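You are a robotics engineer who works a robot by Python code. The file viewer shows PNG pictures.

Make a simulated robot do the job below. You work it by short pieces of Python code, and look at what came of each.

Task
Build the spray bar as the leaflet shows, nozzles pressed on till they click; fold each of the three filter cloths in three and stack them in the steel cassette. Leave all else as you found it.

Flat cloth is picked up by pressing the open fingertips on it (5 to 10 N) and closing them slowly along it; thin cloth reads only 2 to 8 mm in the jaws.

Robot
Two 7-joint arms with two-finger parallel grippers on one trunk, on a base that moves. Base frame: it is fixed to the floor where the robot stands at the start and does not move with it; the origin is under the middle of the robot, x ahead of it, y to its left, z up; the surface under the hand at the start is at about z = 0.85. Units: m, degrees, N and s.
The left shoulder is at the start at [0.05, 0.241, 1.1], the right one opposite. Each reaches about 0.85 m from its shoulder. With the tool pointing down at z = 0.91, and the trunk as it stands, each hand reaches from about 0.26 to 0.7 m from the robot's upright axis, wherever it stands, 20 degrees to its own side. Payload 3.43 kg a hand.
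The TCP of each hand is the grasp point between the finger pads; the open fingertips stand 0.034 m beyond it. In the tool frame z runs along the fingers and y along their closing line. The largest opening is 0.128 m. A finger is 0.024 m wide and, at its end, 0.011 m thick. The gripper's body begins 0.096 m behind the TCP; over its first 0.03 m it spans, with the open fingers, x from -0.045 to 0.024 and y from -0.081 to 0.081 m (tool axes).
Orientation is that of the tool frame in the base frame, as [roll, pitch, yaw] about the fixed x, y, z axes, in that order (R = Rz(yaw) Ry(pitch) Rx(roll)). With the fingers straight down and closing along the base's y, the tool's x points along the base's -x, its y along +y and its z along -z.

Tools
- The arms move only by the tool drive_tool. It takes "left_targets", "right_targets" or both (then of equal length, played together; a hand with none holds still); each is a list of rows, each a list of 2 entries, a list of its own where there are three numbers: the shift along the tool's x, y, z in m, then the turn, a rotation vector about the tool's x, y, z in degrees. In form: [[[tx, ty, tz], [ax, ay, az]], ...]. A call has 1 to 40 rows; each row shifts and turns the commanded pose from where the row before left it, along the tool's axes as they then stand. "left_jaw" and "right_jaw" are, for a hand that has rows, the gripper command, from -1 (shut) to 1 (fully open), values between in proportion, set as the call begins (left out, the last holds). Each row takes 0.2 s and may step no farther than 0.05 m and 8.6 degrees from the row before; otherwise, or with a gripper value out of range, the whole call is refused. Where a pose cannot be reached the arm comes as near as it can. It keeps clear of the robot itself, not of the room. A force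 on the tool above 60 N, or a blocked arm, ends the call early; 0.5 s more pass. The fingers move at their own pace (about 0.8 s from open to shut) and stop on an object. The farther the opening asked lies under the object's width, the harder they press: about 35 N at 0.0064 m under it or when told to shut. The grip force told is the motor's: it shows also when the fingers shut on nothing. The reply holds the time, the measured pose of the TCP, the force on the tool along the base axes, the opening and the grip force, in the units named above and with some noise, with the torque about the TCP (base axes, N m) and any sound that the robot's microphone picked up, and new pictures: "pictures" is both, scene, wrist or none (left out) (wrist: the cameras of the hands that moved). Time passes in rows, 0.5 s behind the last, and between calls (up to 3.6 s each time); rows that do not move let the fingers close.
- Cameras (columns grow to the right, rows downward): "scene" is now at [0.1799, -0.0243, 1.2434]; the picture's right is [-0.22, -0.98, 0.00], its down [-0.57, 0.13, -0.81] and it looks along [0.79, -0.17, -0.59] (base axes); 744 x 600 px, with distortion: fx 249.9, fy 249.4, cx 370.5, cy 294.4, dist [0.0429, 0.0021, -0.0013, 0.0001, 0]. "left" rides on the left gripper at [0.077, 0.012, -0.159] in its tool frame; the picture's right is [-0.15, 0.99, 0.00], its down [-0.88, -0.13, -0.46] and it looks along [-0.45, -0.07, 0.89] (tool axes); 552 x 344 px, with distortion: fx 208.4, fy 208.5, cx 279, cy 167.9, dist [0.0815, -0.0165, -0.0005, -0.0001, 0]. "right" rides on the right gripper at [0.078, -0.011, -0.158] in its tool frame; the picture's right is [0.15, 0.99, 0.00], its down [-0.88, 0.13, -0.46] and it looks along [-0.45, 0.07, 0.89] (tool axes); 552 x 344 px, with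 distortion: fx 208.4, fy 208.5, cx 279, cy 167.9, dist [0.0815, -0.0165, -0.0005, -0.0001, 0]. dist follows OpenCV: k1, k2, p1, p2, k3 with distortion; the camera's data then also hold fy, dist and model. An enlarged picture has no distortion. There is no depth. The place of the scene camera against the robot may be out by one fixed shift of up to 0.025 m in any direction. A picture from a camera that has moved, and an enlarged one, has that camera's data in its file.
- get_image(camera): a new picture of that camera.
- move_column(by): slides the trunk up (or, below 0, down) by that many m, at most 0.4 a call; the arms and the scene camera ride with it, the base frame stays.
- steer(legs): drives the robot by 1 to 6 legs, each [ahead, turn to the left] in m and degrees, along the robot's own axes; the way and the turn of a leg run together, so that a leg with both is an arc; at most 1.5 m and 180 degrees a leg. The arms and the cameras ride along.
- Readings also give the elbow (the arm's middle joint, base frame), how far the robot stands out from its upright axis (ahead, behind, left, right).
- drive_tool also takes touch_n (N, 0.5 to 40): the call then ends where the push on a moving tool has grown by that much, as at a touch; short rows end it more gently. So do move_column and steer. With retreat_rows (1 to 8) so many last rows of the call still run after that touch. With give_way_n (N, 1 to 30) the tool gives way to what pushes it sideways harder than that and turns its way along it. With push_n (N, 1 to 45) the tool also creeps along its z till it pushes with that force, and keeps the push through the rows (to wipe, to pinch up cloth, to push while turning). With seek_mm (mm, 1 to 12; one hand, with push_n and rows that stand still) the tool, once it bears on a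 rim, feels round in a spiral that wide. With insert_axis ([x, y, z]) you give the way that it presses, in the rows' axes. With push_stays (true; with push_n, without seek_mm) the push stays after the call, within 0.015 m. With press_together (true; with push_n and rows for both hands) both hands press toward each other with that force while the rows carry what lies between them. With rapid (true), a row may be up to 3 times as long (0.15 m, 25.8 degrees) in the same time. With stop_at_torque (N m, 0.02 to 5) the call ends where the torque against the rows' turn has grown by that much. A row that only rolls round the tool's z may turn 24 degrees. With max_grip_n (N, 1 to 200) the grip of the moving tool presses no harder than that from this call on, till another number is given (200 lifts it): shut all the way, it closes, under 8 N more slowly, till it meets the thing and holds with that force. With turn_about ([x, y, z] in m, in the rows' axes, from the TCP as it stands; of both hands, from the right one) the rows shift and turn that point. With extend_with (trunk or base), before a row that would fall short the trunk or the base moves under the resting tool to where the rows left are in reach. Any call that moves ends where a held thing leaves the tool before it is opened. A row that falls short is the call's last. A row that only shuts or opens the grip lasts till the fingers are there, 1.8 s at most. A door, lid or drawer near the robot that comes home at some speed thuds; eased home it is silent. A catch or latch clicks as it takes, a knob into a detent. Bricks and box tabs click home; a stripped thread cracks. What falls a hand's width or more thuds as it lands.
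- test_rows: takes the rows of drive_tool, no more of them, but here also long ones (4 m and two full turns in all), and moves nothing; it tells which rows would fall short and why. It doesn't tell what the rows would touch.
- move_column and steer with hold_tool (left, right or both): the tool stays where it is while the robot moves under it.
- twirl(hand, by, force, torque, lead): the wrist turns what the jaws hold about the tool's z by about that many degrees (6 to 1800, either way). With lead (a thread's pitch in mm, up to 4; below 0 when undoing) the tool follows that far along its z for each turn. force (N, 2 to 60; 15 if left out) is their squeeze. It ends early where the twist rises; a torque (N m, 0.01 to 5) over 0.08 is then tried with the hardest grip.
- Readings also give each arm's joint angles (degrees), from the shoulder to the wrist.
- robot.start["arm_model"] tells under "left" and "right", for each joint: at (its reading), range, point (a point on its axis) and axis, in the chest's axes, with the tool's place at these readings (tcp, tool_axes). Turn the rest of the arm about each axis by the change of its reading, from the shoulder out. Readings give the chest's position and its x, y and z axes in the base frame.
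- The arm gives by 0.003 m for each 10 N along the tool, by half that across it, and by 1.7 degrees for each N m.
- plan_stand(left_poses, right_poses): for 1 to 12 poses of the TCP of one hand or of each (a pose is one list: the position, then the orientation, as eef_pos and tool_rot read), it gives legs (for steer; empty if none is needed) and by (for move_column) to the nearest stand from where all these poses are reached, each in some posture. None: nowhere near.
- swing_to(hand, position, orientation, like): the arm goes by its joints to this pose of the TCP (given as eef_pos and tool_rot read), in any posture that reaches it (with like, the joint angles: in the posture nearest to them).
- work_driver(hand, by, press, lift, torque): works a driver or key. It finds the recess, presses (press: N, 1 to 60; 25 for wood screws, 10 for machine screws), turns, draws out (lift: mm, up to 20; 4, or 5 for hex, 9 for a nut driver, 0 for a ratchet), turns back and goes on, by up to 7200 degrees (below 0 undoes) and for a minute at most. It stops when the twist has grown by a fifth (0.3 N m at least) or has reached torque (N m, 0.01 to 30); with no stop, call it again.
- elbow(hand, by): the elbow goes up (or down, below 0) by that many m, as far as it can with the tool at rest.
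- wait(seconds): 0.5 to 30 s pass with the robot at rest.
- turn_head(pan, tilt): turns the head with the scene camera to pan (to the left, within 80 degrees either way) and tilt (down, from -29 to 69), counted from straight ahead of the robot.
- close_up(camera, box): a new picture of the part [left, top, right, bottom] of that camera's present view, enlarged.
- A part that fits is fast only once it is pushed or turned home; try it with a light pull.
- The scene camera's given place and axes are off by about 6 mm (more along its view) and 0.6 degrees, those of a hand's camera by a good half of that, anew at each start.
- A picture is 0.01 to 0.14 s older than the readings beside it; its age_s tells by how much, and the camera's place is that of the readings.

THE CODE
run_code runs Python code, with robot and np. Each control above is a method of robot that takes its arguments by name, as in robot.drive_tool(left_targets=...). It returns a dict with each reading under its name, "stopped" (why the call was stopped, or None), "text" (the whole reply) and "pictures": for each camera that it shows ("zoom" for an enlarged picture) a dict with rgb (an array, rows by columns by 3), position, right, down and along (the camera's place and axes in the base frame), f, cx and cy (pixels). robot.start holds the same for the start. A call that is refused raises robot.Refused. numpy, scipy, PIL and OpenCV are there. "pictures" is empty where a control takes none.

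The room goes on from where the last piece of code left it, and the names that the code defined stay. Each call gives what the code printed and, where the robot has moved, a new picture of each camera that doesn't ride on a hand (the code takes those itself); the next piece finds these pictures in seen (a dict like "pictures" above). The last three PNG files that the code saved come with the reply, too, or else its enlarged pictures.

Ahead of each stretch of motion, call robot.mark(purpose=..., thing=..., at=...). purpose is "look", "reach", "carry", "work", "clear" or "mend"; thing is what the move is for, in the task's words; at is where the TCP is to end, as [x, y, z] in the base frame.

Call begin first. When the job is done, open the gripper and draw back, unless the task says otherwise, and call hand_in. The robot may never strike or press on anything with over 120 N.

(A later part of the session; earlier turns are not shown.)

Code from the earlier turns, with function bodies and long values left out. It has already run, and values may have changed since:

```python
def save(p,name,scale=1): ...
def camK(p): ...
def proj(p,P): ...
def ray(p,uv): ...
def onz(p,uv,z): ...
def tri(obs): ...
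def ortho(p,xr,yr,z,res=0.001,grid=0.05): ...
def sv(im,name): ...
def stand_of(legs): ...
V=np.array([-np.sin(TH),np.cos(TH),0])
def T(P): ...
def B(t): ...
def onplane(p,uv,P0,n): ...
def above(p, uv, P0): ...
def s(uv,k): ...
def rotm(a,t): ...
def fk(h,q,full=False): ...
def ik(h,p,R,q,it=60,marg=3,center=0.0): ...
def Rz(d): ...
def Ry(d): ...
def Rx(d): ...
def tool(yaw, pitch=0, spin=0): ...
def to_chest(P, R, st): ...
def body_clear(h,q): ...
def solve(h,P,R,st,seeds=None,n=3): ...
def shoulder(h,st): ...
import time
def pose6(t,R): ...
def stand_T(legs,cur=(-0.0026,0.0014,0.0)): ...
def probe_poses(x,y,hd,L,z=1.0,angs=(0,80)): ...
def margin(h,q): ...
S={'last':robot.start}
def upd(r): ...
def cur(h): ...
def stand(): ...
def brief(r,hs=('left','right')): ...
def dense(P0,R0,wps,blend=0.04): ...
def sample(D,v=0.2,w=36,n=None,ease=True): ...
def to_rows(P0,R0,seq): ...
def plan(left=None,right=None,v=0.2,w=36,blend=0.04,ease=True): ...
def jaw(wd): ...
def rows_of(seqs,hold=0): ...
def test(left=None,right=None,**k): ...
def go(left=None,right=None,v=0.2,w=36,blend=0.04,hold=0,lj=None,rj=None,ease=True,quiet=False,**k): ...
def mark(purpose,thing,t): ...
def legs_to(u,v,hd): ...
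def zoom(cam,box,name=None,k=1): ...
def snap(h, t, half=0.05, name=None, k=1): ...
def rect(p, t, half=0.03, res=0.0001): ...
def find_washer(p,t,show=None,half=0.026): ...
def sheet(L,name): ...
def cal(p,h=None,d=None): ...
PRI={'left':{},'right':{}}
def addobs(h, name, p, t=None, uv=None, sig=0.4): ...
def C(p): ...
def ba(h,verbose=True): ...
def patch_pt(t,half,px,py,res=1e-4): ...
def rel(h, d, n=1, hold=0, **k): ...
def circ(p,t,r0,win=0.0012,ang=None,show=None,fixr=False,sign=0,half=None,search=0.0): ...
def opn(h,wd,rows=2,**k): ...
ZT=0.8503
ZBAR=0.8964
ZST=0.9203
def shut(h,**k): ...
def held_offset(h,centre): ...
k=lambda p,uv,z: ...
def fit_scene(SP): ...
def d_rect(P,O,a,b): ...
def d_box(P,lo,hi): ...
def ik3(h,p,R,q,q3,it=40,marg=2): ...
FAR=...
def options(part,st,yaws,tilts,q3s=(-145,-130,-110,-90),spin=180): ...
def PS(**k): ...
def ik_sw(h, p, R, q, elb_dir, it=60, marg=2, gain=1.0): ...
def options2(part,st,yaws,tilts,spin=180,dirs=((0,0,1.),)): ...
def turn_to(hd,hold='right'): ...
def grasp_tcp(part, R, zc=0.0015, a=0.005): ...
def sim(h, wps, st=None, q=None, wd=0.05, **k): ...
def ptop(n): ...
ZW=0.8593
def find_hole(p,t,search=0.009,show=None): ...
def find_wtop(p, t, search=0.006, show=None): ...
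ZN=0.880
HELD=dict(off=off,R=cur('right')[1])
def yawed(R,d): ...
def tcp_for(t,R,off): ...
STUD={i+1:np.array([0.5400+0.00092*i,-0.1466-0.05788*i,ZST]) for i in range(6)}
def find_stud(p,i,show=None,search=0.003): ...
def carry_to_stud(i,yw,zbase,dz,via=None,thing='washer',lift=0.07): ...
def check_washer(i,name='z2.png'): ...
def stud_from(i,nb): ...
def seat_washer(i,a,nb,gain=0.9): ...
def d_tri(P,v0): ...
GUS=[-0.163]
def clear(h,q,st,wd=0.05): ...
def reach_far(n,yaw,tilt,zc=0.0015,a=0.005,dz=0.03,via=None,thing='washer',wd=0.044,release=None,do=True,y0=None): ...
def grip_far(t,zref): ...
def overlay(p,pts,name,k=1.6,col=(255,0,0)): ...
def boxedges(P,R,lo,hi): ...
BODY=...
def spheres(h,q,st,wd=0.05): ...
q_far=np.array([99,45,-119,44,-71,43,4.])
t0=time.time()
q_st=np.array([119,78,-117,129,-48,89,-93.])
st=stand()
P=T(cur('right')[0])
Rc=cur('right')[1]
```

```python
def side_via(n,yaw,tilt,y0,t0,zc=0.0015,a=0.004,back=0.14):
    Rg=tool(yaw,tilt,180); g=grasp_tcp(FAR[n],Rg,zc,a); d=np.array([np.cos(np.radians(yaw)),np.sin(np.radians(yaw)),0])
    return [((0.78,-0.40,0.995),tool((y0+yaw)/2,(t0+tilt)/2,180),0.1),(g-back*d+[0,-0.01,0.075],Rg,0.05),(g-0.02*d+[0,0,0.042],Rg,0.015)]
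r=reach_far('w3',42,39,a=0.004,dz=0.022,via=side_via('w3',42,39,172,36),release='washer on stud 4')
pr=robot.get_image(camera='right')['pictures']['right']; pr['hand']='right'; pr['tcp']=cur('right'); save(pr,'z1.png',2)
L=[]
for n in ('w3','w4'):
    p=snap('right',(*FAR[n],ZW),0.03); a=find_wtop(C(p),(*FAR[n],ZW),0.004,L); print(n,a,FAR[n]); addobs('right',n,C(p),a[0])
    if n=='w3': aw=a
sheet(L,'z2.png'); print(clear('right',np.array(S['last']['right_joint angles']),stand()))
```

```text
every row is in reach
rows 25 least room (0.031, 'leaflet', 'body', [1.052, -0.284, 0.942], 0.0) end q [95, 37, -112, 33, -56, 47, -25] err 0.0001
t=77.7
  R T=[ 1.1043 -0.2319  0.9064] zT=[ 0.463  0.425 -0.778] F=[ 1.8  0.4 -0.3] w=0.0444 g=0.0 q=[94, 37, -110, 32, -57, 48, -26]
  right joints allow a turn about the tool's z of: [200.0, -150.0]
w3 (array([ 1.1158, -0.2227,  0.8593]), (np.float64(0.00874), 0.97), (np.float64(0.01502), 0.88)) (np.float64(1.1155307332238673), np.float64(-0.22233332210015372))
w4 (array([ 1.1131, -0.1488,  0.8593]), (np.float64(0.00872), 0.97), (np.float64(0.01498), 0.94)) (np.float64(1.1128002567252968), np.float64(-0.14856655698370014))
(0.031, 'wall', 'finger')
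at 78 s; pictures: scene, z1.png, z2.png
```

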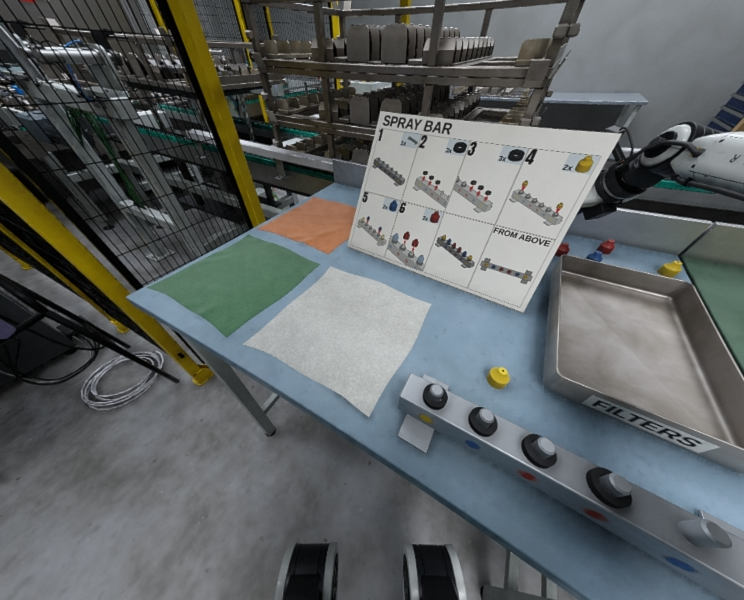

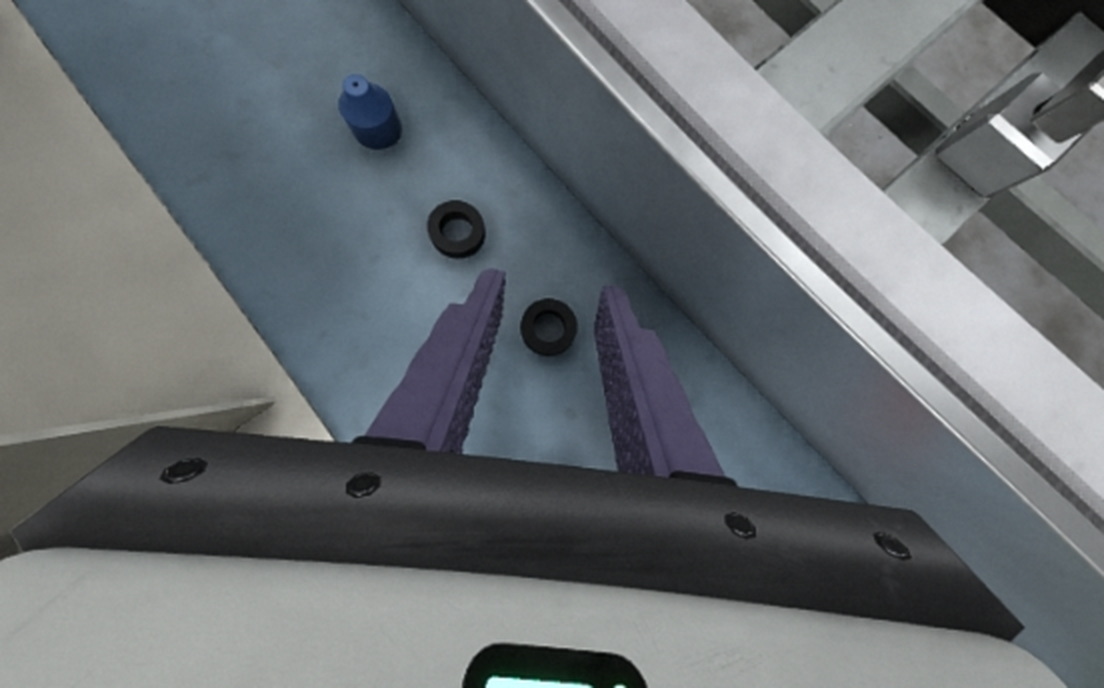

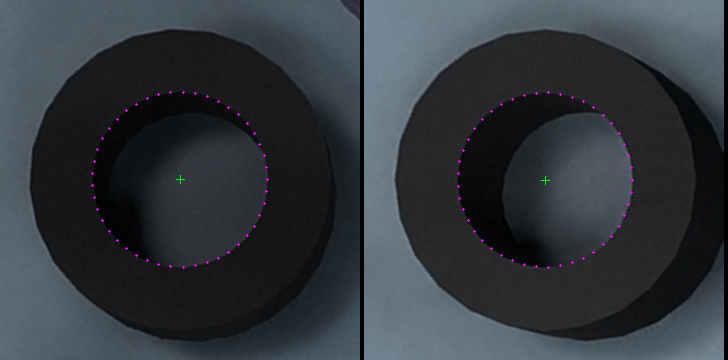

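```python
p=snap('right',(*FAR['blue2'],ZN),0.03); a=find_hole(C(p),(*FAR['blue2'],ZN),0.005); print(a); addobs('right','blue2',C(p),a[0])
print('gusset foot',T(onz(C(pr),s((272,403),2),0.8535)),'edge',T(onplane(C(pr),s((0,440),2),B((1,-0.1644,0)),V)))
r=grip_far(aw[0],ZW)
def side_out(yw_end,back=0.14):
    P=T(cur('right')[0]); R0=HELD['R']; y=HELD['yaw']; d=np.array([np.cos(np.radians(y)),np.sin(np.radians(y)),0])
    return [(P-0.012*d+[0,0,0.04],R0,0.015),(P-back*d+[0,-0.01,0.075],R0,0.05),((0.78,-0.40,0.995),yawed(R0,(yw_end-y)/2),0.1)]
r=carry_to_stud(5,160,ZBAR,0.040,via=side_out(160))
a,b,nb=check_washer(5)
```

```text
(array([ 1.1182, -0.0715,  0.88  ]), np.float64(0.00145), 1.0)
gusset foot [ 0.99   -0.1652  0.8535] edge [ 0.9696 -0.1644  0.9402]
t=78.7
  R T=[ 1.1048 -0.2328  0.8857] zT=[ 0.467  0.42  -0.778] F=[2.5 0.5 0.7] w=0.0444 g=0.1 q=[92, 36, -109, 32, -57, 46, -27]
  right joints allow a turn about the tool's z of: [210.0, -140.0]
t=79.2
  R T=[ 1.1049 -0.2332  0.886 ] zT=[ 0.467  0.418 -0.779] F=[2.6 0.4 1. ] w=0.0285 g=34.5 q=[92, 36, -109, 32, -57, 46, -27]
  right joints allow a turn about the tool's z of: [210.0, -140.0]
every row is in reach
rows 23 least room (0.031, 'leaflet', 'body', [1.055, -0.282, 0.941], 0.0001) end q [128, 96, -114, 129, -44, 105, -87] err 0.0
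t=84.3
  R T=[ 0.5575 -0.3806  0.9708] zT=[-0.592  0.215 -0.777] F=[-0.2  0.2  1.2] w=0.0285 g=35.1 q=[120, 96, -107, 129, -44, 103, -87]
  right joints allow a turn about the tool's z of: [260.0, -80.0]
expected [ 0.5432 -0.3754  0.9442] washer (array([ 0.5439, -0.3754,  0.9442]), (np.float64(0.00876), 0.9), (np.float64(0.01503), 0.77)) stud (array([ 0.5423, -0.3782,  0.9203]), np.float64(0.00644), 0.36)
  stud 4 (array([ 0.5423, -0.3198,  0.9203]), np.float64(0.00621), 1.0) off [-0.0004  0.0004  0.    ]
  stud 6 (array([ 0.5432, -0.4363,  0.9203]), np.float64(0.00621), 1.0) off [-0.0014 -0.0003  0.    ]
at 84 s; pictures: scene, z2.png
```

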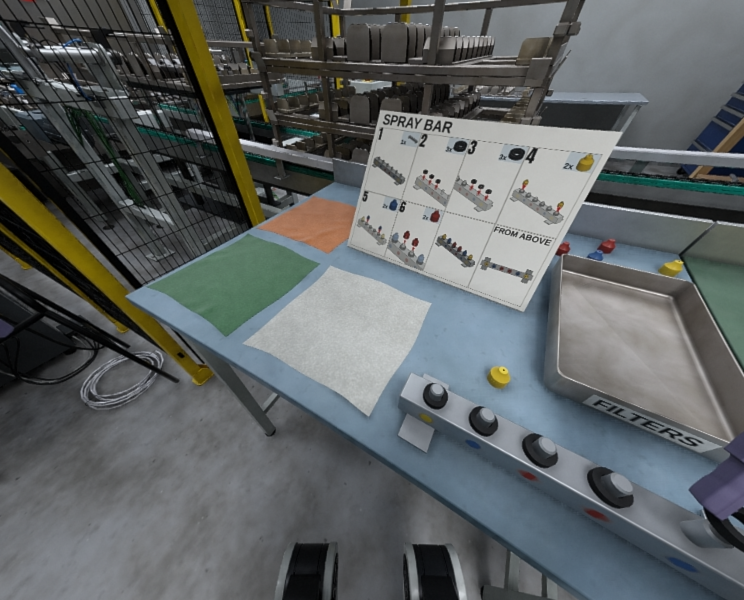

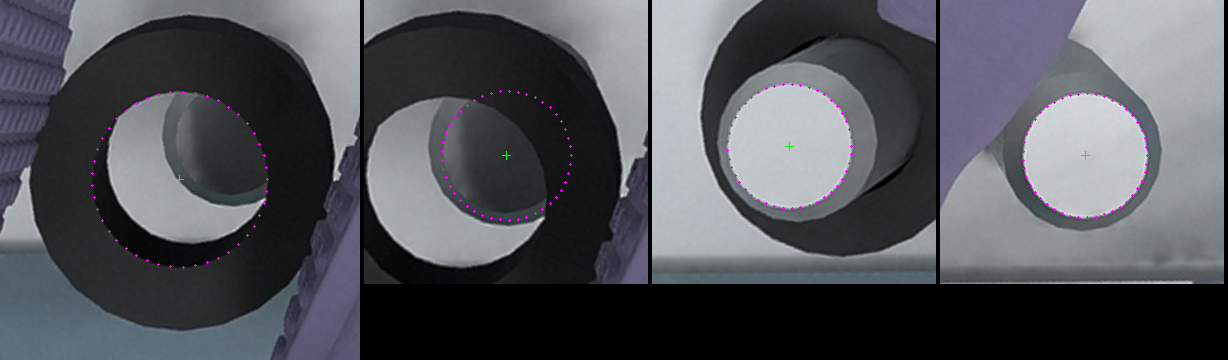

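```python
for j,c,pj in nb: addobs('right','s%d'%j,C(pj),c[0]); PRI['right']['s%d'%j]=(ZST,0.7)
r=seat_washer(5,a,nb,gain=1.0)
XR=ba('right',False)
for n in XR:
    if n in FAR: FAR[n]=tuple(XR[n][:2])
print({n:v.round(4) for n,v in XR.items()})
reach_far('w4',52,48,a=0.0035,dz=0.02,via=side_via('w4',52,48,160,39,a=0.0035,back=0.2),do=False)
```

```text
shift [-0.0012 -0.0027] contact expected at 0.932
t=86.8
  STOPPED: stopped in row 9 (right hand): the force on the tool changed by as much as was asked; the commanded pose now lies on the row's line, as far along as the tool got
  R T=[ 0.5566 -0.3837  0.9318] zT=[-0.591  0.216 -0.777] F=[-1.   0.   1.7] w=0.0285 g=35.1 q=[115, 98, -110, 130, -50, 99, -92]
  right joints allow a turn about the tool's z of: [260.0, -80.0]
  stopped in row 9 (right hand): the force on the tool changed by as much as was asked; the commanded pose now lies on the row's line, as far along as the tool got
{'blue1': array([ 1.0566, -0.3524,  0.88  ]), 'blue2': array([ 1.1181, -0.0716,  0.8799]), 'red1': array([ 1.1257, -0.3793,  0.88  ]), 'red2': array([ 1.0641, -0.2903,  0.88  ]), 's2': array([ 0.541 , -0.2042,  0.9203]), 's3': array([ 0.542 , -0.2621,  0.9203]), 's4': array([ 0.5422, -0.3202,  0.9204]), 's5': array([ 0.543 , -0.3786,  0.9203]), 's6': array([ 0.5432, -0.4363,  0.9203]), 'w1': array([ 1.123 , -0.314 ,  0.8592]), 'w2': array([ 1.0625, -0.4184,  0.8591]), 'w3': array([ 1.1157, -0.2226,  0.8593]), 'w4': array([ 1.1131, -0.1488,  0.8591]), 'yel': array([ 1.0847, -0.4843,  0.88  ])}
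every row is in reach
rows 24 least room (0.015, 'leaflet', 'body', [1.058, -0.222, 0.935], 0.0) end q [89, 33, -103, 29, -48, 43, -42] err 0.0001
at 87 s; pictures: scene, z1.png
```

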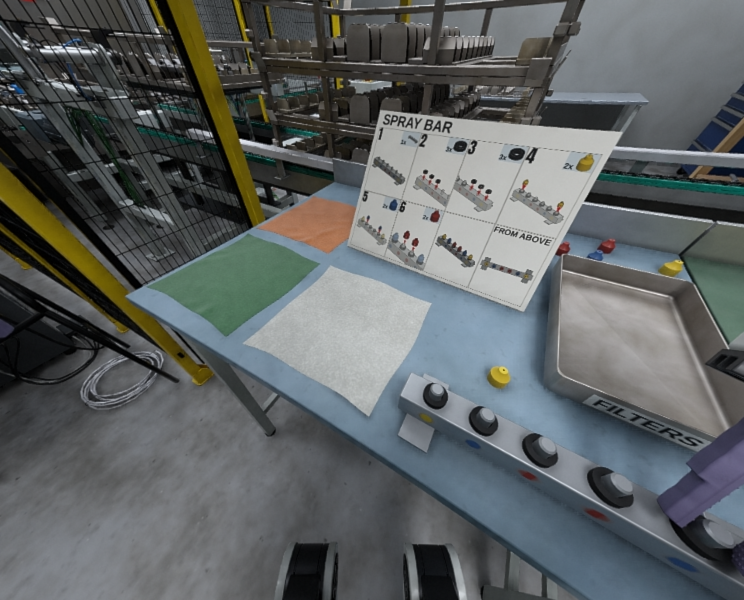

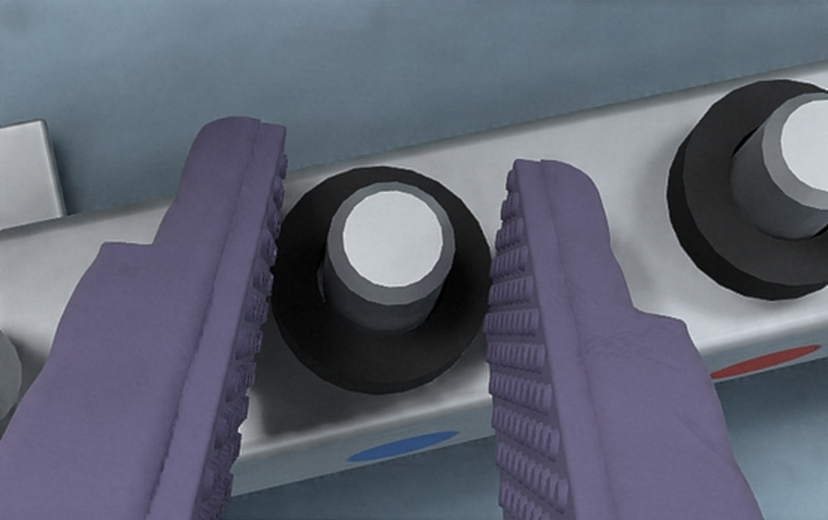

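```python
def side_via(n,yaw,tilt,y0,t0,zc=0.0015,a=0.004,back=0.14,az=None,h1=0.075,h2=0.042):
    Rg=tool(yaw,tilt,180); g=grasp_tcp(FAR[n],Rg,zc,a); az=yaw if az is None else az; d=np.array([np.cos(np.radians(az)),np.sin(np.radians(az)),0])
    return [((0.78,-0.40,0.995),tool((y0+yaw)/2,(t0+tilt)/2,180),0.1),(g-back*d+[0,-0.01,h1],Rg,0.05),(g-0.025*d+[0,0,h2],Rg,0.015)]
via=side_via('w4',52,48,160,39,a=0.0035,back=0.2,az=68,h2=0.035)
r=reach_far('w4',52,48,a=0.0035,dz=0.018,via=via,release='washer on stud 5')
pr=robot.get_image(camera='right')['pictures']['right']; pr['hand']='right'; pr['tcp']=cur('right'); save(pr,'z1.png',2)
L=[]
p=snap('right',(*FAR['w4'],ZW),0.03); aw=find_wtop(C(p),(*FAR['w4'],ZW),0.004,L); print(aw,FAR['w4']); addobs('right','w4',C(p),aw[0])
sheet(L,'z2.png'); print(clear('right',np.array(S['last']['right_joint angles']),stand()))
zoom('scene',[520,110,744,290],'z3.png')
```

```text
every row is in reach
rows 24 least room (0.027, 'gusset', 'body', [1.101, -0.164, 0.901], 0.0001) end q [90, 32, -107, 28, -44, 42, -43] err 0.0001
t=92.9
  R T=[ 1.1017 -0.1659  0.9025] zT=[ 0.457  0.586 -0.669] F=[ 0.8  0.4 -1.2] w=0.0435 g=0.0 q=[90, 32, -106, 28, -45, 42, -44]
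  right joints allow a turn about the tool's z of: [230.0, -130.0]
(array([ 1.1132, -0.1487,  0.8593]), (np.float64(0.00875), 0.97), (np.float64(0.01502), 0.95)) (np.float64(1.1130866949257077), np.float64(-0.148807463391395))
(0.028, 'gusset', 'body')
at 93 s; pictures: scene, z1.png, z2.png, z3.png
```

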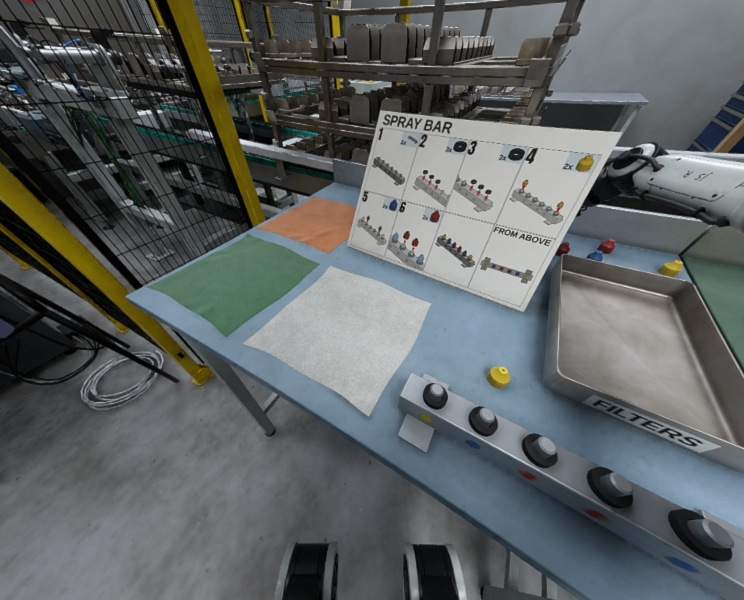

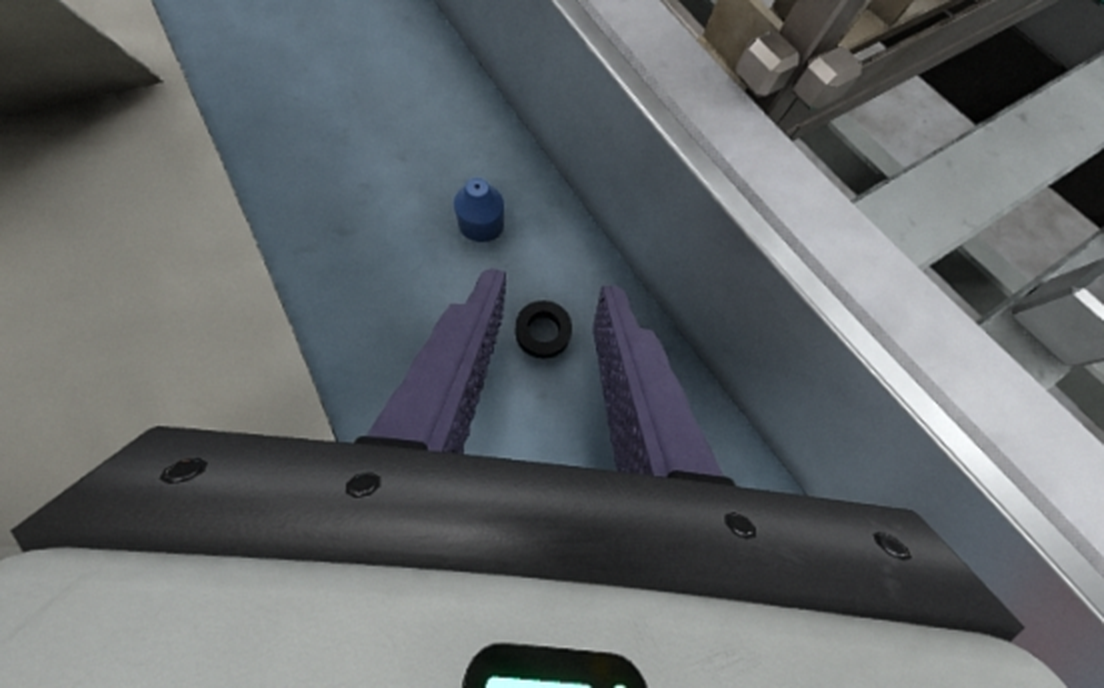

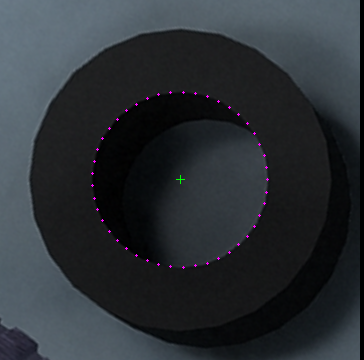

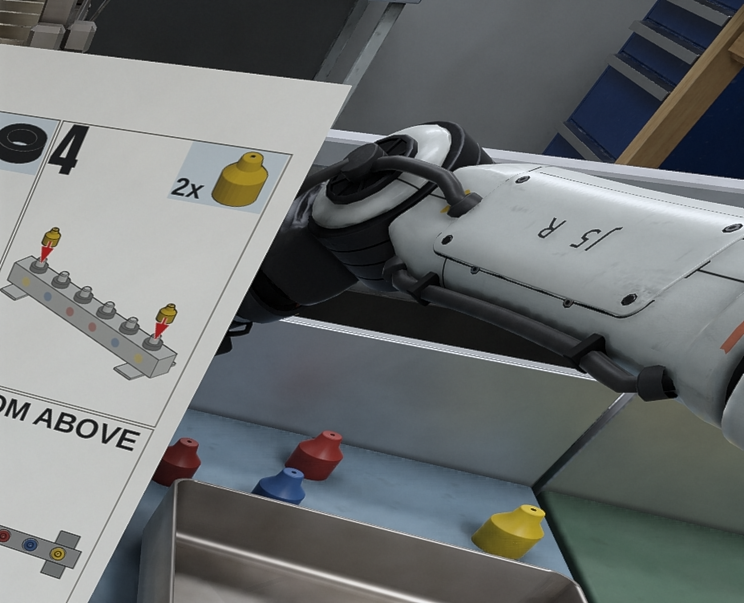

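```python
p=snap('right',(*FAR['blue2'],ZN),0.03); a=find_hole(C(p),(*FAR['blue2'],ZN),0.005); print(a); addobs('right','blue2',C(p),a[0]); pBlue=p
r=grip_far(aw[0],ZW)
def side_out(yw_end,back=0.14,az=None,h2=0.035,h1=0.075):
    P=T(cur('right')[0]); R0=HELD['R']; y=HELD['yaw']; az=y if az is None else az; d=np.array([np.cos(np.radians(az)),np.sin(np.radians(az)),0])
    return [(P-0.015*d+[0,0,h2],R0,0.015),(P-back*d+[0,-0.01,h1],R0,0.05),((0.78,-0.41,0.995),yawed(R0,(yw_end-y)/2),0.1)]
for i in STUD: STUD[i]=np.array([0.5404+0.0006*(i-1),-0.1464-0.05798*(i-1),ZST])
r=carry_to_stud(6,145,ZBAR,0.040,via=side_out(145,0.2,68))
a,b,nb=check_washer(6)
pr=robot.get_image(camera='right')['pictures']['right']; save(pr,'z1.png',2)
```

```text
(array([ 1.1183, -0.0711,  0.88  ]), np.float64(0.00143), 1.0)
t=94.0
  R T=[ 1.1012 -0.1636  0.8837] zT=[ 0.458  0.585 -0.669] F=[0.9 0.9 0. ] w=0.0435 g=0.1 q=[88, 31, -105, 26, -44, 41, -45]
  right joints allow a turn about the tool's z of: [230.0, -130.0]
t=94.7
  R T=[ 1.1015 -0.1641  0.8837] zT=[ 0.458  0.585 -0.669] F=[ 0.9  0.7 -0.5] w=0.0285 g=35.1 q=[87, 31, -105, 26, -44, 42, -46]
  right joints allow a turn about the tool's z of: [230.0, -130.0]
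every row is in reach
rows 21 least room (0.029, 'gusset', 'body', [1.099, -0.171, 0.902], 0.0001) end q [118, 114, -104, 122, -42, 113, -89] err 0.0
t=99.4
  R T=[ 0.5588 -0.4477  0.9673] zT=[-0.607  0.427 -0.67 ] F=[ 0.1 -0.5  1.3] w=0.0285 g=35.5 q=[106, 114, -96, 122, -42, 110, -93]
  right joints allow a turn about the tool's z of: [320.0, -80.0]
expected [ 0.5431 -0.4366  0.9429] washer (array([ 0.5441, -0.4369,  0.9429]), (np.float64(0.00871), 0.95), (np.float64(0.01496), 0.87)) stud (array([ 0.5435, -0.436 ,  0.9203]), np.float64(0.00613), 0.44)
  stud 5 (array([ 0.5431, -0.3778,  0.9203]), np.float64(0.00621), 1.0) off [0.0003 0.0006 0.    ]
at 99 s; pictures: scene, z2.png, z1.png
```

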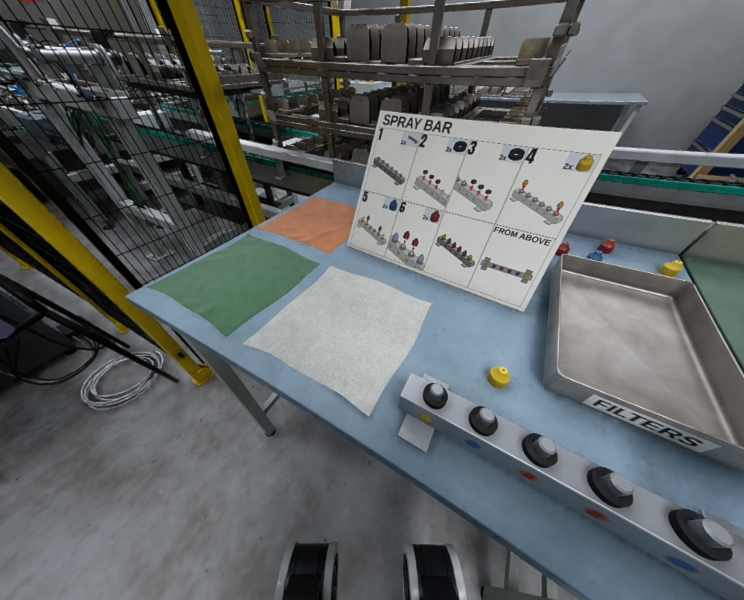

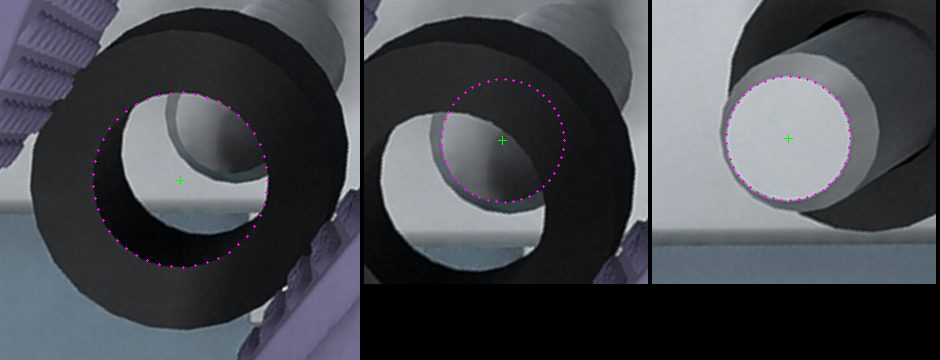

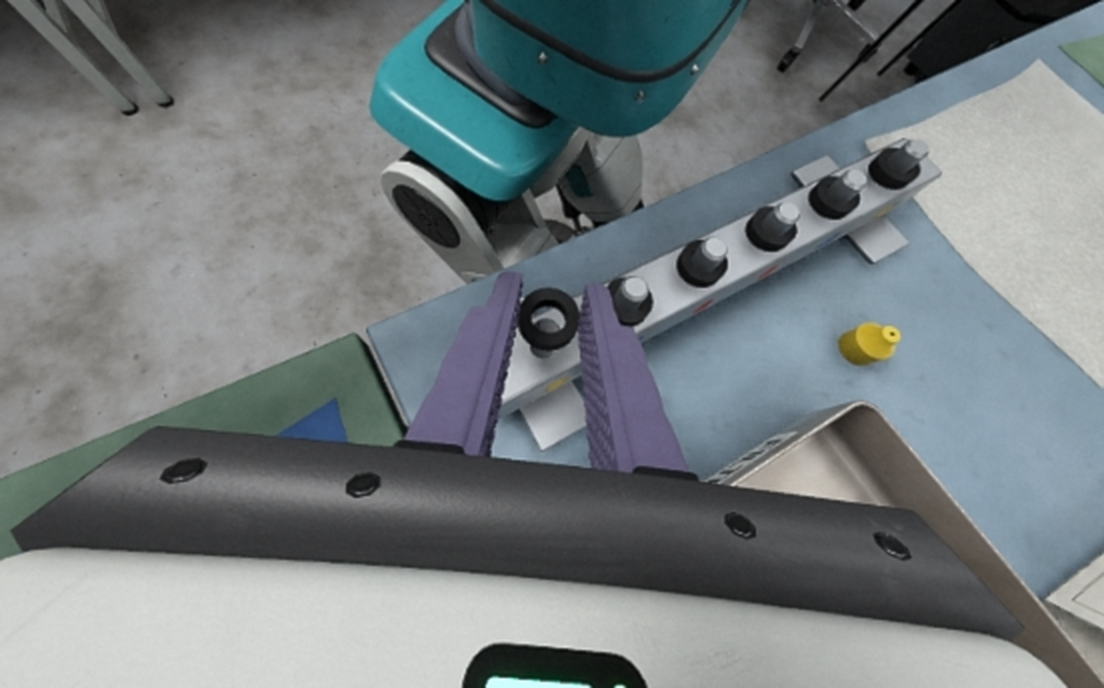

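```python
pBody=pr; pBody['hand']='right'
r=seat_washer(6,a,nb,gain=0.9)
L=[]
pv=snap('right',(0.638,-0.2197,0.87),0.03,'z2.png',1.5)
a=find_hole(C(pv),(0.638,-0.2197,ZN),0.005,L); print(a)
save(pBlue,'z3.png',1.5)
```

```text
shift [-0.0003  0.001 ] contact expected at 0.9298
t=101.9
  STOPPED: stopped in row 9 (right hand): the force on the tool changed by as much as was asked; the commanded pose now lies on the row's line, as far along as the tool got
  R T=[ 0.5579 -0.4465  0.9297] zT=[-0.606  0.429 -0.67 ] F=[1.1 0.1 2.6] w=0.0285 g=34.4 q=[103, 114, -101, 123, -47, 105, -99]
  right joints allow a turn about the tool's z of: [330.0, -80.0]
  stopped in row 9 (right hand): the force on the tool changed by as much as was asked; the commanded pose now lies on the row's line, as far along as the tool got
(array([ 0.6387, -0.2186,  0.88  ]), np.float64(0.00146), 1.0)
at 102 s; pictures: scene, z1.png, z2.png, z3.png
```

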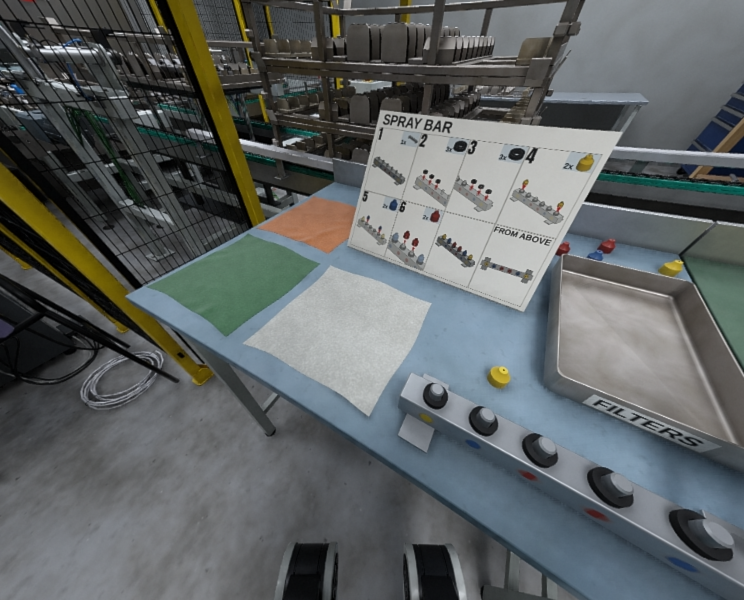

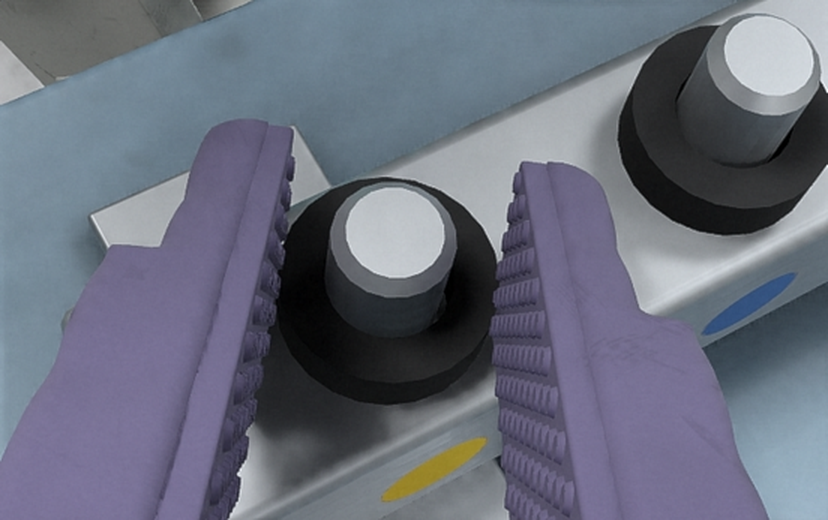

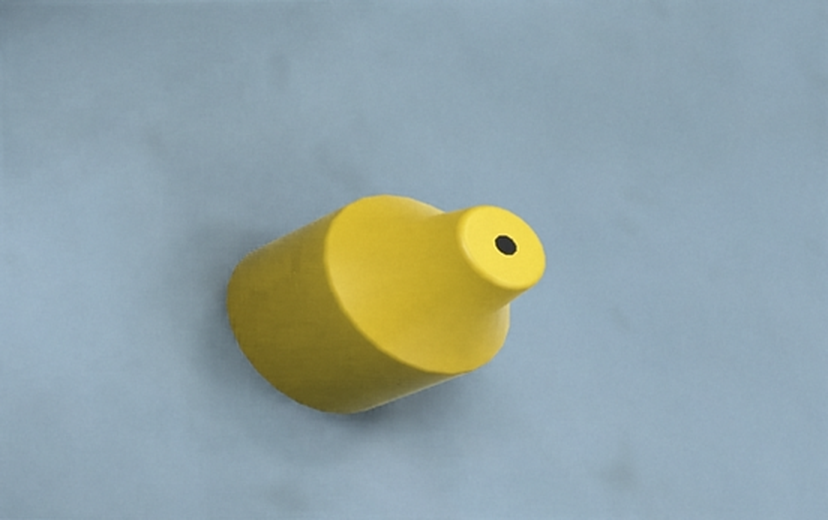

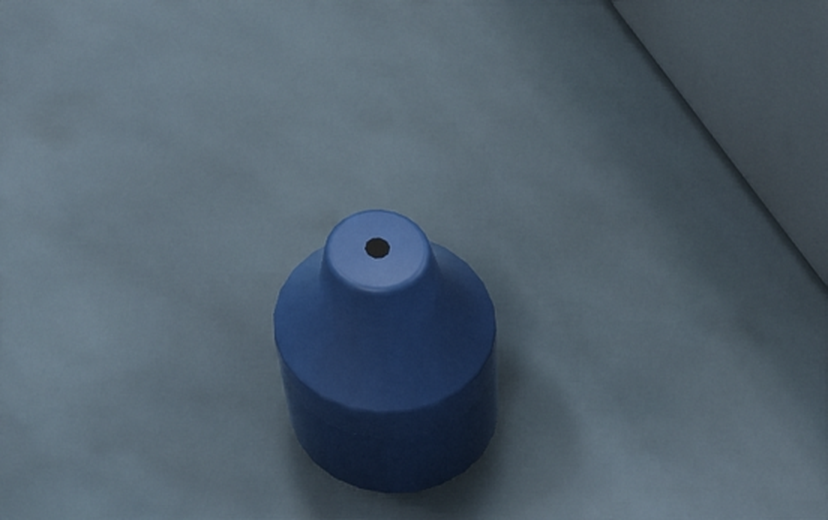

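```python
P=T(cur('right')[0]); Rc=cur('right')[1]
y1=np.array([0.6383,-0.2194]); Rv=tool(100,0,180)
W=[(P+[0.012,-0.005,0.055],Rc,0.02),((0.64,-0.28,0.99),tool(110,12,180),0.05),((y1[0],y1[1],0.955),Rv,0.02),((y1[0],y1[1],0.925),Rv)]
sim('right',W); test(right=W)
test(right=W+[((y1[0],y1[1],0.8883),Rv,0),((y1[0],y1[1],0.99),Rv,0),((0.54,-0.1464,0.99),Rv,0),((0.54,-0.1464,0.935),Rv,0)])
mark('clear','washer on stud 6',P+[0,0,0.055]); opn('right',0.044,1)
mark('reach','yellow nozzle',(y1[0],y1[1],0.8883))
r=go(right=W)
L=[]; p=snap('right',(*y1,0.87),0.035,'z1.png',1.5); an=find_hole(C(p),(*y1,ZN),0.004,L); print(an)
for i in (1,2):
    pj=snap('right',STUD[i],0.025); c=find_stud(C(pj),i,L); print(i,c,(c[0]-STUD[i]).round(4))
sheet(L,'z2.png')
```

```text
rows 13 least room (0.051, 'cass', 'finger', [0.638, -0.219, 0.925], 0.0) end q [103, 52, -92, 127, -78, 92, 4] err 0.0
every row is in reach
every row is in reach
t=105.6
  R T=[ 0.6384 -0.2187  0.9247] zT=[ 0.004 -0.003 -1.   ] F=[ 1.7 -0.  -0.3] w=0.0444 g=0.1 q=[103, 52, -92, 127, -79, 92, 4]
  right joints allow a turn about the tool's z of: [170.0, -170.0]
(array([ 0.6382, -0.2193,  0.88  ]), np.float64(0.00139), 1.0)
1 (array([ 0.5407, -0.1455,  0.9203]), np.float64(0.00618), 1.0) [0.0003 0.0009 0.    ]
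2 (array([ 0.5411, -0.2035,  0.9203]), np.float64(0.00619), 1.0) [0.0001 0.0009 0.    ]
at 106 s; pictures: scene, z1.png, z2.png
```

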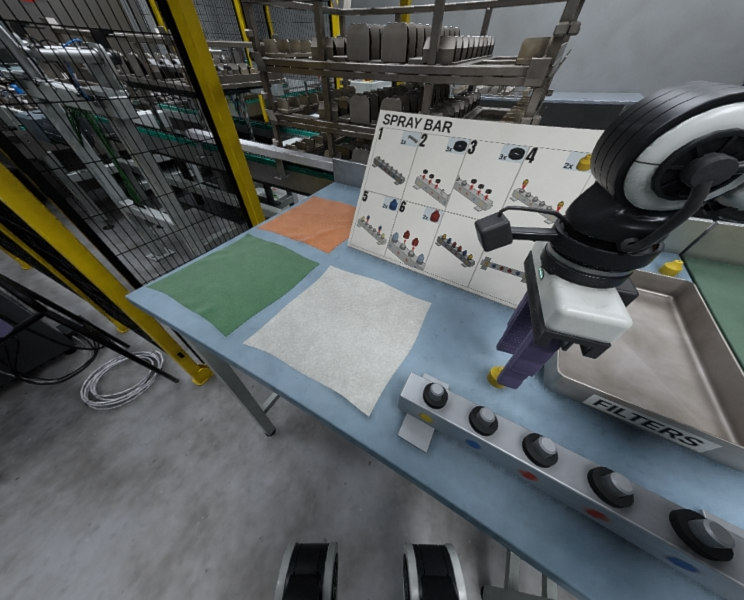

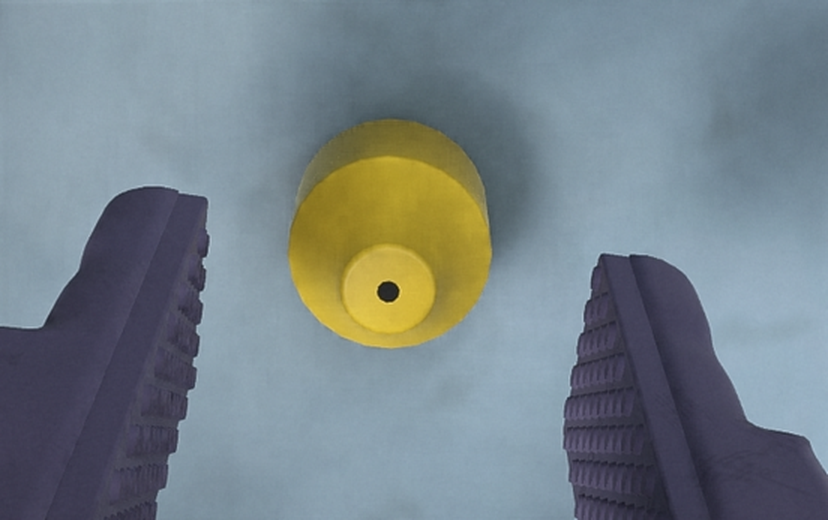

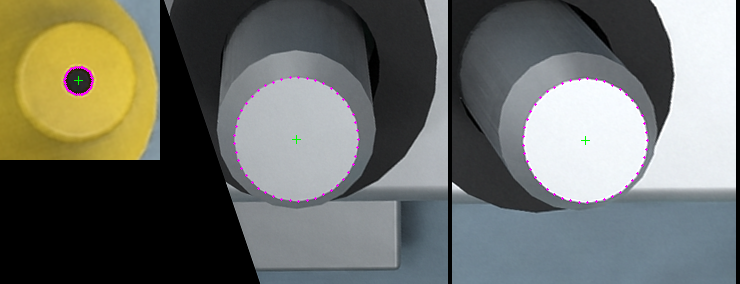

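```python
HELD.update(R=Rv,yaw=100,zc=0.004,a=0.012)
r=grip_far(an[0],ZN)
ZWT=ZBAR+0.009
def nozzle_pose(show=None):
    P,R=cur('right'); nb_=T(P+R@HELD['off']); p=snap('right',nb_+[0,0,0.02],0.03)
    a=find_hole(C(p),nb_+[0,0,ZN-ZT],0.004,show); b=circ(C(p),nb_+[0,0,HSH],0.013,win=0.0008,search=0.003,show=show)
    print('expected',nb_,'hole',a,'shoulder',b); return nb_,a,b,p
HSH=0.017
L=[]; nb_,a0,b0,p=nozzle_pose(L)
for h_ in (0.015,0.016,0.018): print(h_,circ(C(p),nb_+[0,0,h_],0.013,win=0.0008,search=0.003))
P=T(cur('right')[0])
via=[(P+[0,0,0.09],Rv,0.03)]
R=Rv; tg=tcp_for((*STUD[1][:2],ZWT),R,HELD['off'])
mark('carry','yellow nozzle onto stud 1',tg)
r=go(right=via+[(tg+[0,0,0.04],R,0.012),(tg+[0,0,0.026],R)])
nb_,a,b,p=nozzle_pose(L); save(p,'z1.png',1.5)
nb=[]
for j in (2,):
    pj=snap('right',STUD[j],0.025); c=find_stud(C(pj),j,L); print(j,c,(c[0]-STUD[j]).round(4)); nb.append((j,c,pj))
sheet(L,'z2.png')
```

```text
t=106.8
  R T=[ 0.6381 -0.2199  0.888 ] zT=[-0.002  0.003 -1.   ] F=[1.4 0.4 0.9] w=0.0444 g=0.0 q=[100, 52, -96, 128, -84, 88, 4]
  right joints allow a turn about the tool's z of: [170.0, -170.0]
t=107.8
  R T=[ 0.638  -0.22    0.8879] zT=[-0.002  0.003 -1.   ] F=[1.3 0.4 1. ] w=0.0258 g=34.7 q=[100, 52, -96, 128, -84, 88, 4]
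  right joints allow a turn about the tool's z of: [170.0, -170.0]
expected [ 0.6378 -0.2193  0.8503] hole (array([ 0.6379, -0.2195,  0.88  ]), np.float64(0.00141), 1.0) shoulder (array([ 0.6378, -0.2193,  0.8673]), np.float64(0.01342), 0.9)
0.015 (array([ 0.6381, -0.2202,  0.8653]), np.float64(0.01353), 0.59)
0.016 (array([ 0.6379, -0.2197,  0.8663]), np.float64(0.0135), 0.91)
0.018 (array([ 0.6377, -0.2189,  0.8683]), np.float64(0.01334), 0.91)
t=109.6
  R T=[ 0.5404 -0.1468  0.9691] zT=[-0.003 -0.004 -1.   ] F=[ 2.  -0.6  0.4] w=0.0258 g=35.4 q=[110, 30, -87, 125, -68, 90, 25]
  right joints allow a turn about the tool's z of: [200.0, -200.0]
expected [ 0.5402 -0.1465  0.9315] hole (array([ 0.5402, -0.1462,  0.9612]), np.float64(0.00141), 1.0) shoulder (array([ 0.5402, -0.1462,  0.9485]), np.float64(0.01343), 0.88)
2 (array([ 0.541 , -0.2036,  0.9203]), np.float64(0.0062), 1.0) [-0.      0.0007  0.    ]
at 110 s; pictures: scene, z1.png, z2.png
```

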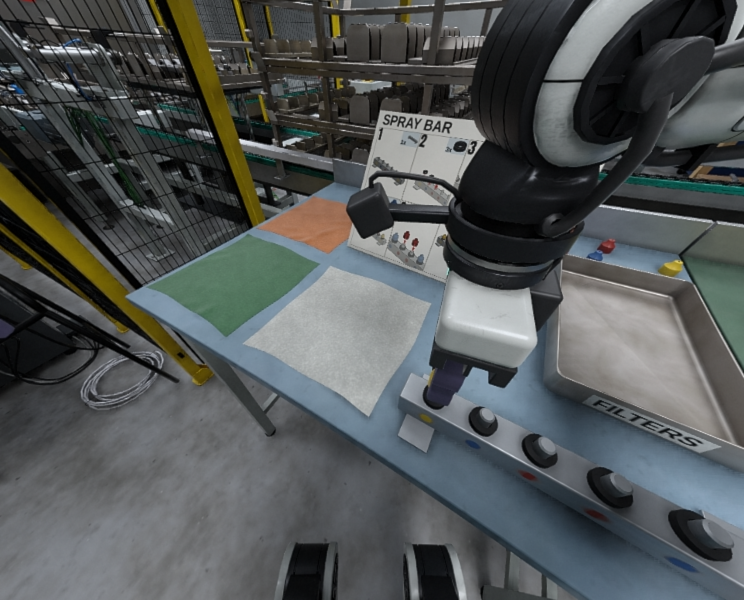

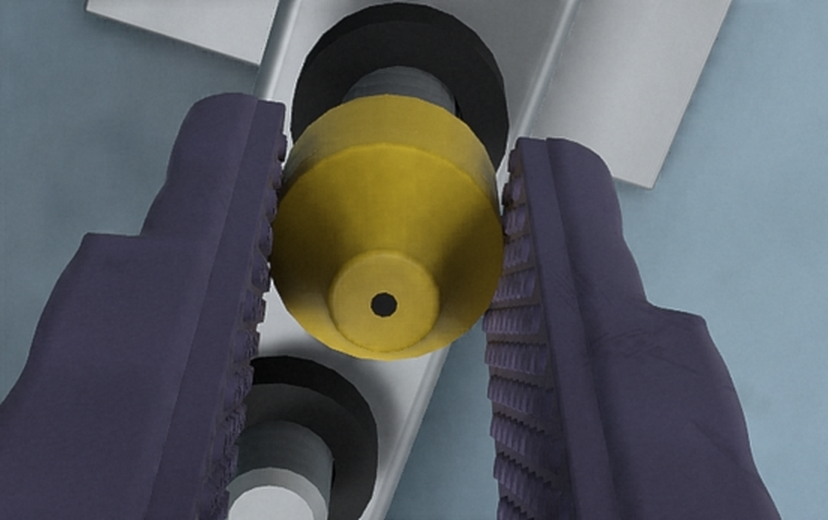

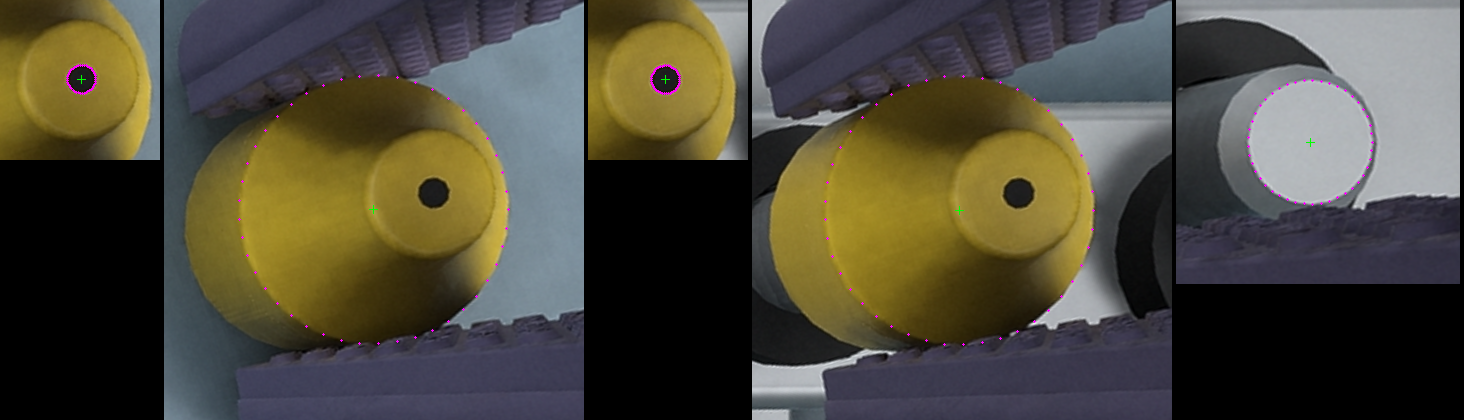

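```python
P=T(cur('right')[0]); Rc=cur('right')[1]; d=(stud_from(1,nb)-b[0]); zseat=P[2]-(nb_[2]-ZWT); print(d,zseat)
mark('work','press yellow nozzle onto stud 1',(P[0],P[1],zseat))
r=go(right=[((P[0]+d[0],P[1]+d[1],P[2]-0.005),Rc,0.002),((P[0]+d[0],P[1]+d[1],zseat-0.003),Rc)],v=0.02,ease=False,touch_n=7)
print('over seat',cur('right')[0][2]-zseat)
```

```text
[ 0.0002  0.0005 -0.0282] 0.9430027453360047
t=111.5
  STOPPED: stopped in row 7 (right hand): the force on the tool changed by as much as was asked; the commanded pose now lies on the row's line, as far along as the tool got
  R T=[ 0.5409 -0.146   0.9518] zT=[-0.003 -0.004 -1.   ] F=[ 2.   0.9 -0.9] w=0.0258 g=35.0 q=[109, 30, -90, 126, -70, 88, 25]
  right joints allow a turn about the tool's z of: [200.0, -200.0]
  stopped in row 7 (right hand): the force on the tool changed by as much as was asked; the commanded pose now lies on the row's line, as far along as the tool got
over seat 0.00879725466399528
at 111 s; pictures: scene
```

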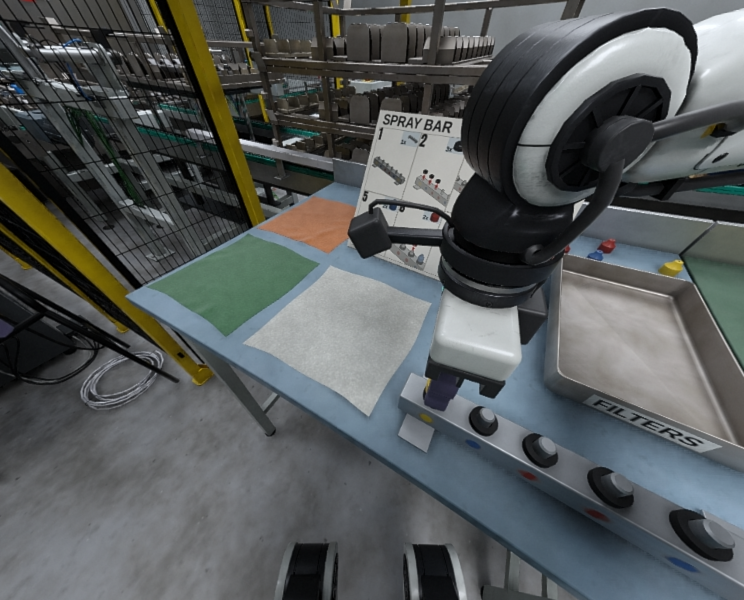

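```python
P=T(cur('right')[0]); Rc=cur('right')[1]
r=go(right=[((P[0],P[1],zseat-0.011),Rc)],v=0.012,ease=False,touch_n=35)
print('over seat',cur('right')[0][2]-zseat); print(r['text'])
L=[]; nb2,a,b,p=nozzle_pose(L); save(p,'z1.png',1.5)
```

```text
t=113.6
  R T=[ 0.5406 -0.1459  0.9434] zT=[ 0.003  0.001 -1.   ] F=[ 0.7 -3.1 25.5] w=0.0261 g=34.8 q=[108, 30, -91, 127, -72, 87, 26]
  right joints allow a turn about the tool's z of: [200.0, -200.0]
  heard: snap
over seat 0.0003972546639953167
clock: 113.6
left_eef_pos: [0.2818, 0.2648, 1.0399]
left_tool_rot: [179.9, -0.2, -47.5]
left_wrist_force: [0.9, 0.5, 0.1]
left_wrist_torque: [-0.17, 0.15, -0.03]
left_gripper_width: 0.0501
left_grasp_force: 0.0
left_joint angles: [152.4, 81.8, -117.5, 125.3, -61.9, 112.7, -37.2]
left_elbow: [0.011, 0.297, 1.151]
right_eef_pos: [0.5553, -0.0721, 0.9434]
right_tool_rot: [179.8, 0.0, 107.9]
right_wrist_force: [1.1, -3.0, 25.5]
right_wrist_torque: [-0.19, 0.29, 0.22]
right_gripper_width: 0.0261
right_grasp_force: 34.8
right_joint angles: [108.3, 29.7, -90.8, 126.7, -72.4, 87.3, 25.6]
right_elbow: [0.748, -0.302, 1.188]
right joints allow a turn about the tool's z of: [200.0, -200.0]
trunk travel left (down, up): [-0.271, 0.13]
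robot x, y, heading: [0.2669, -0.1913, 37.0]
stands out: [0.38, 0.28, 0.61, 0.43]
chest position: [0.2685, -0.1912, 1.1002]
chest axes: [[0.7989, 0.6014, 0.0014], [-0.6014, 0.7989, -0.0001], [-0.0011, -0.0008, 1.0]]
head pan, tilt: [0.0, 44.9]
heard: snap
expected [ 0.5407 -0.1453  0.9058] hole (array([ 0.5409, -0.1463,  0.9355]), np.float64(0.00143), 1.0) shoulder (array([ 0.5409, -0.1462,  0.9228]), np.float64(0.01349), 0.6)
at 114 s; pictures: scene, z1.png
```

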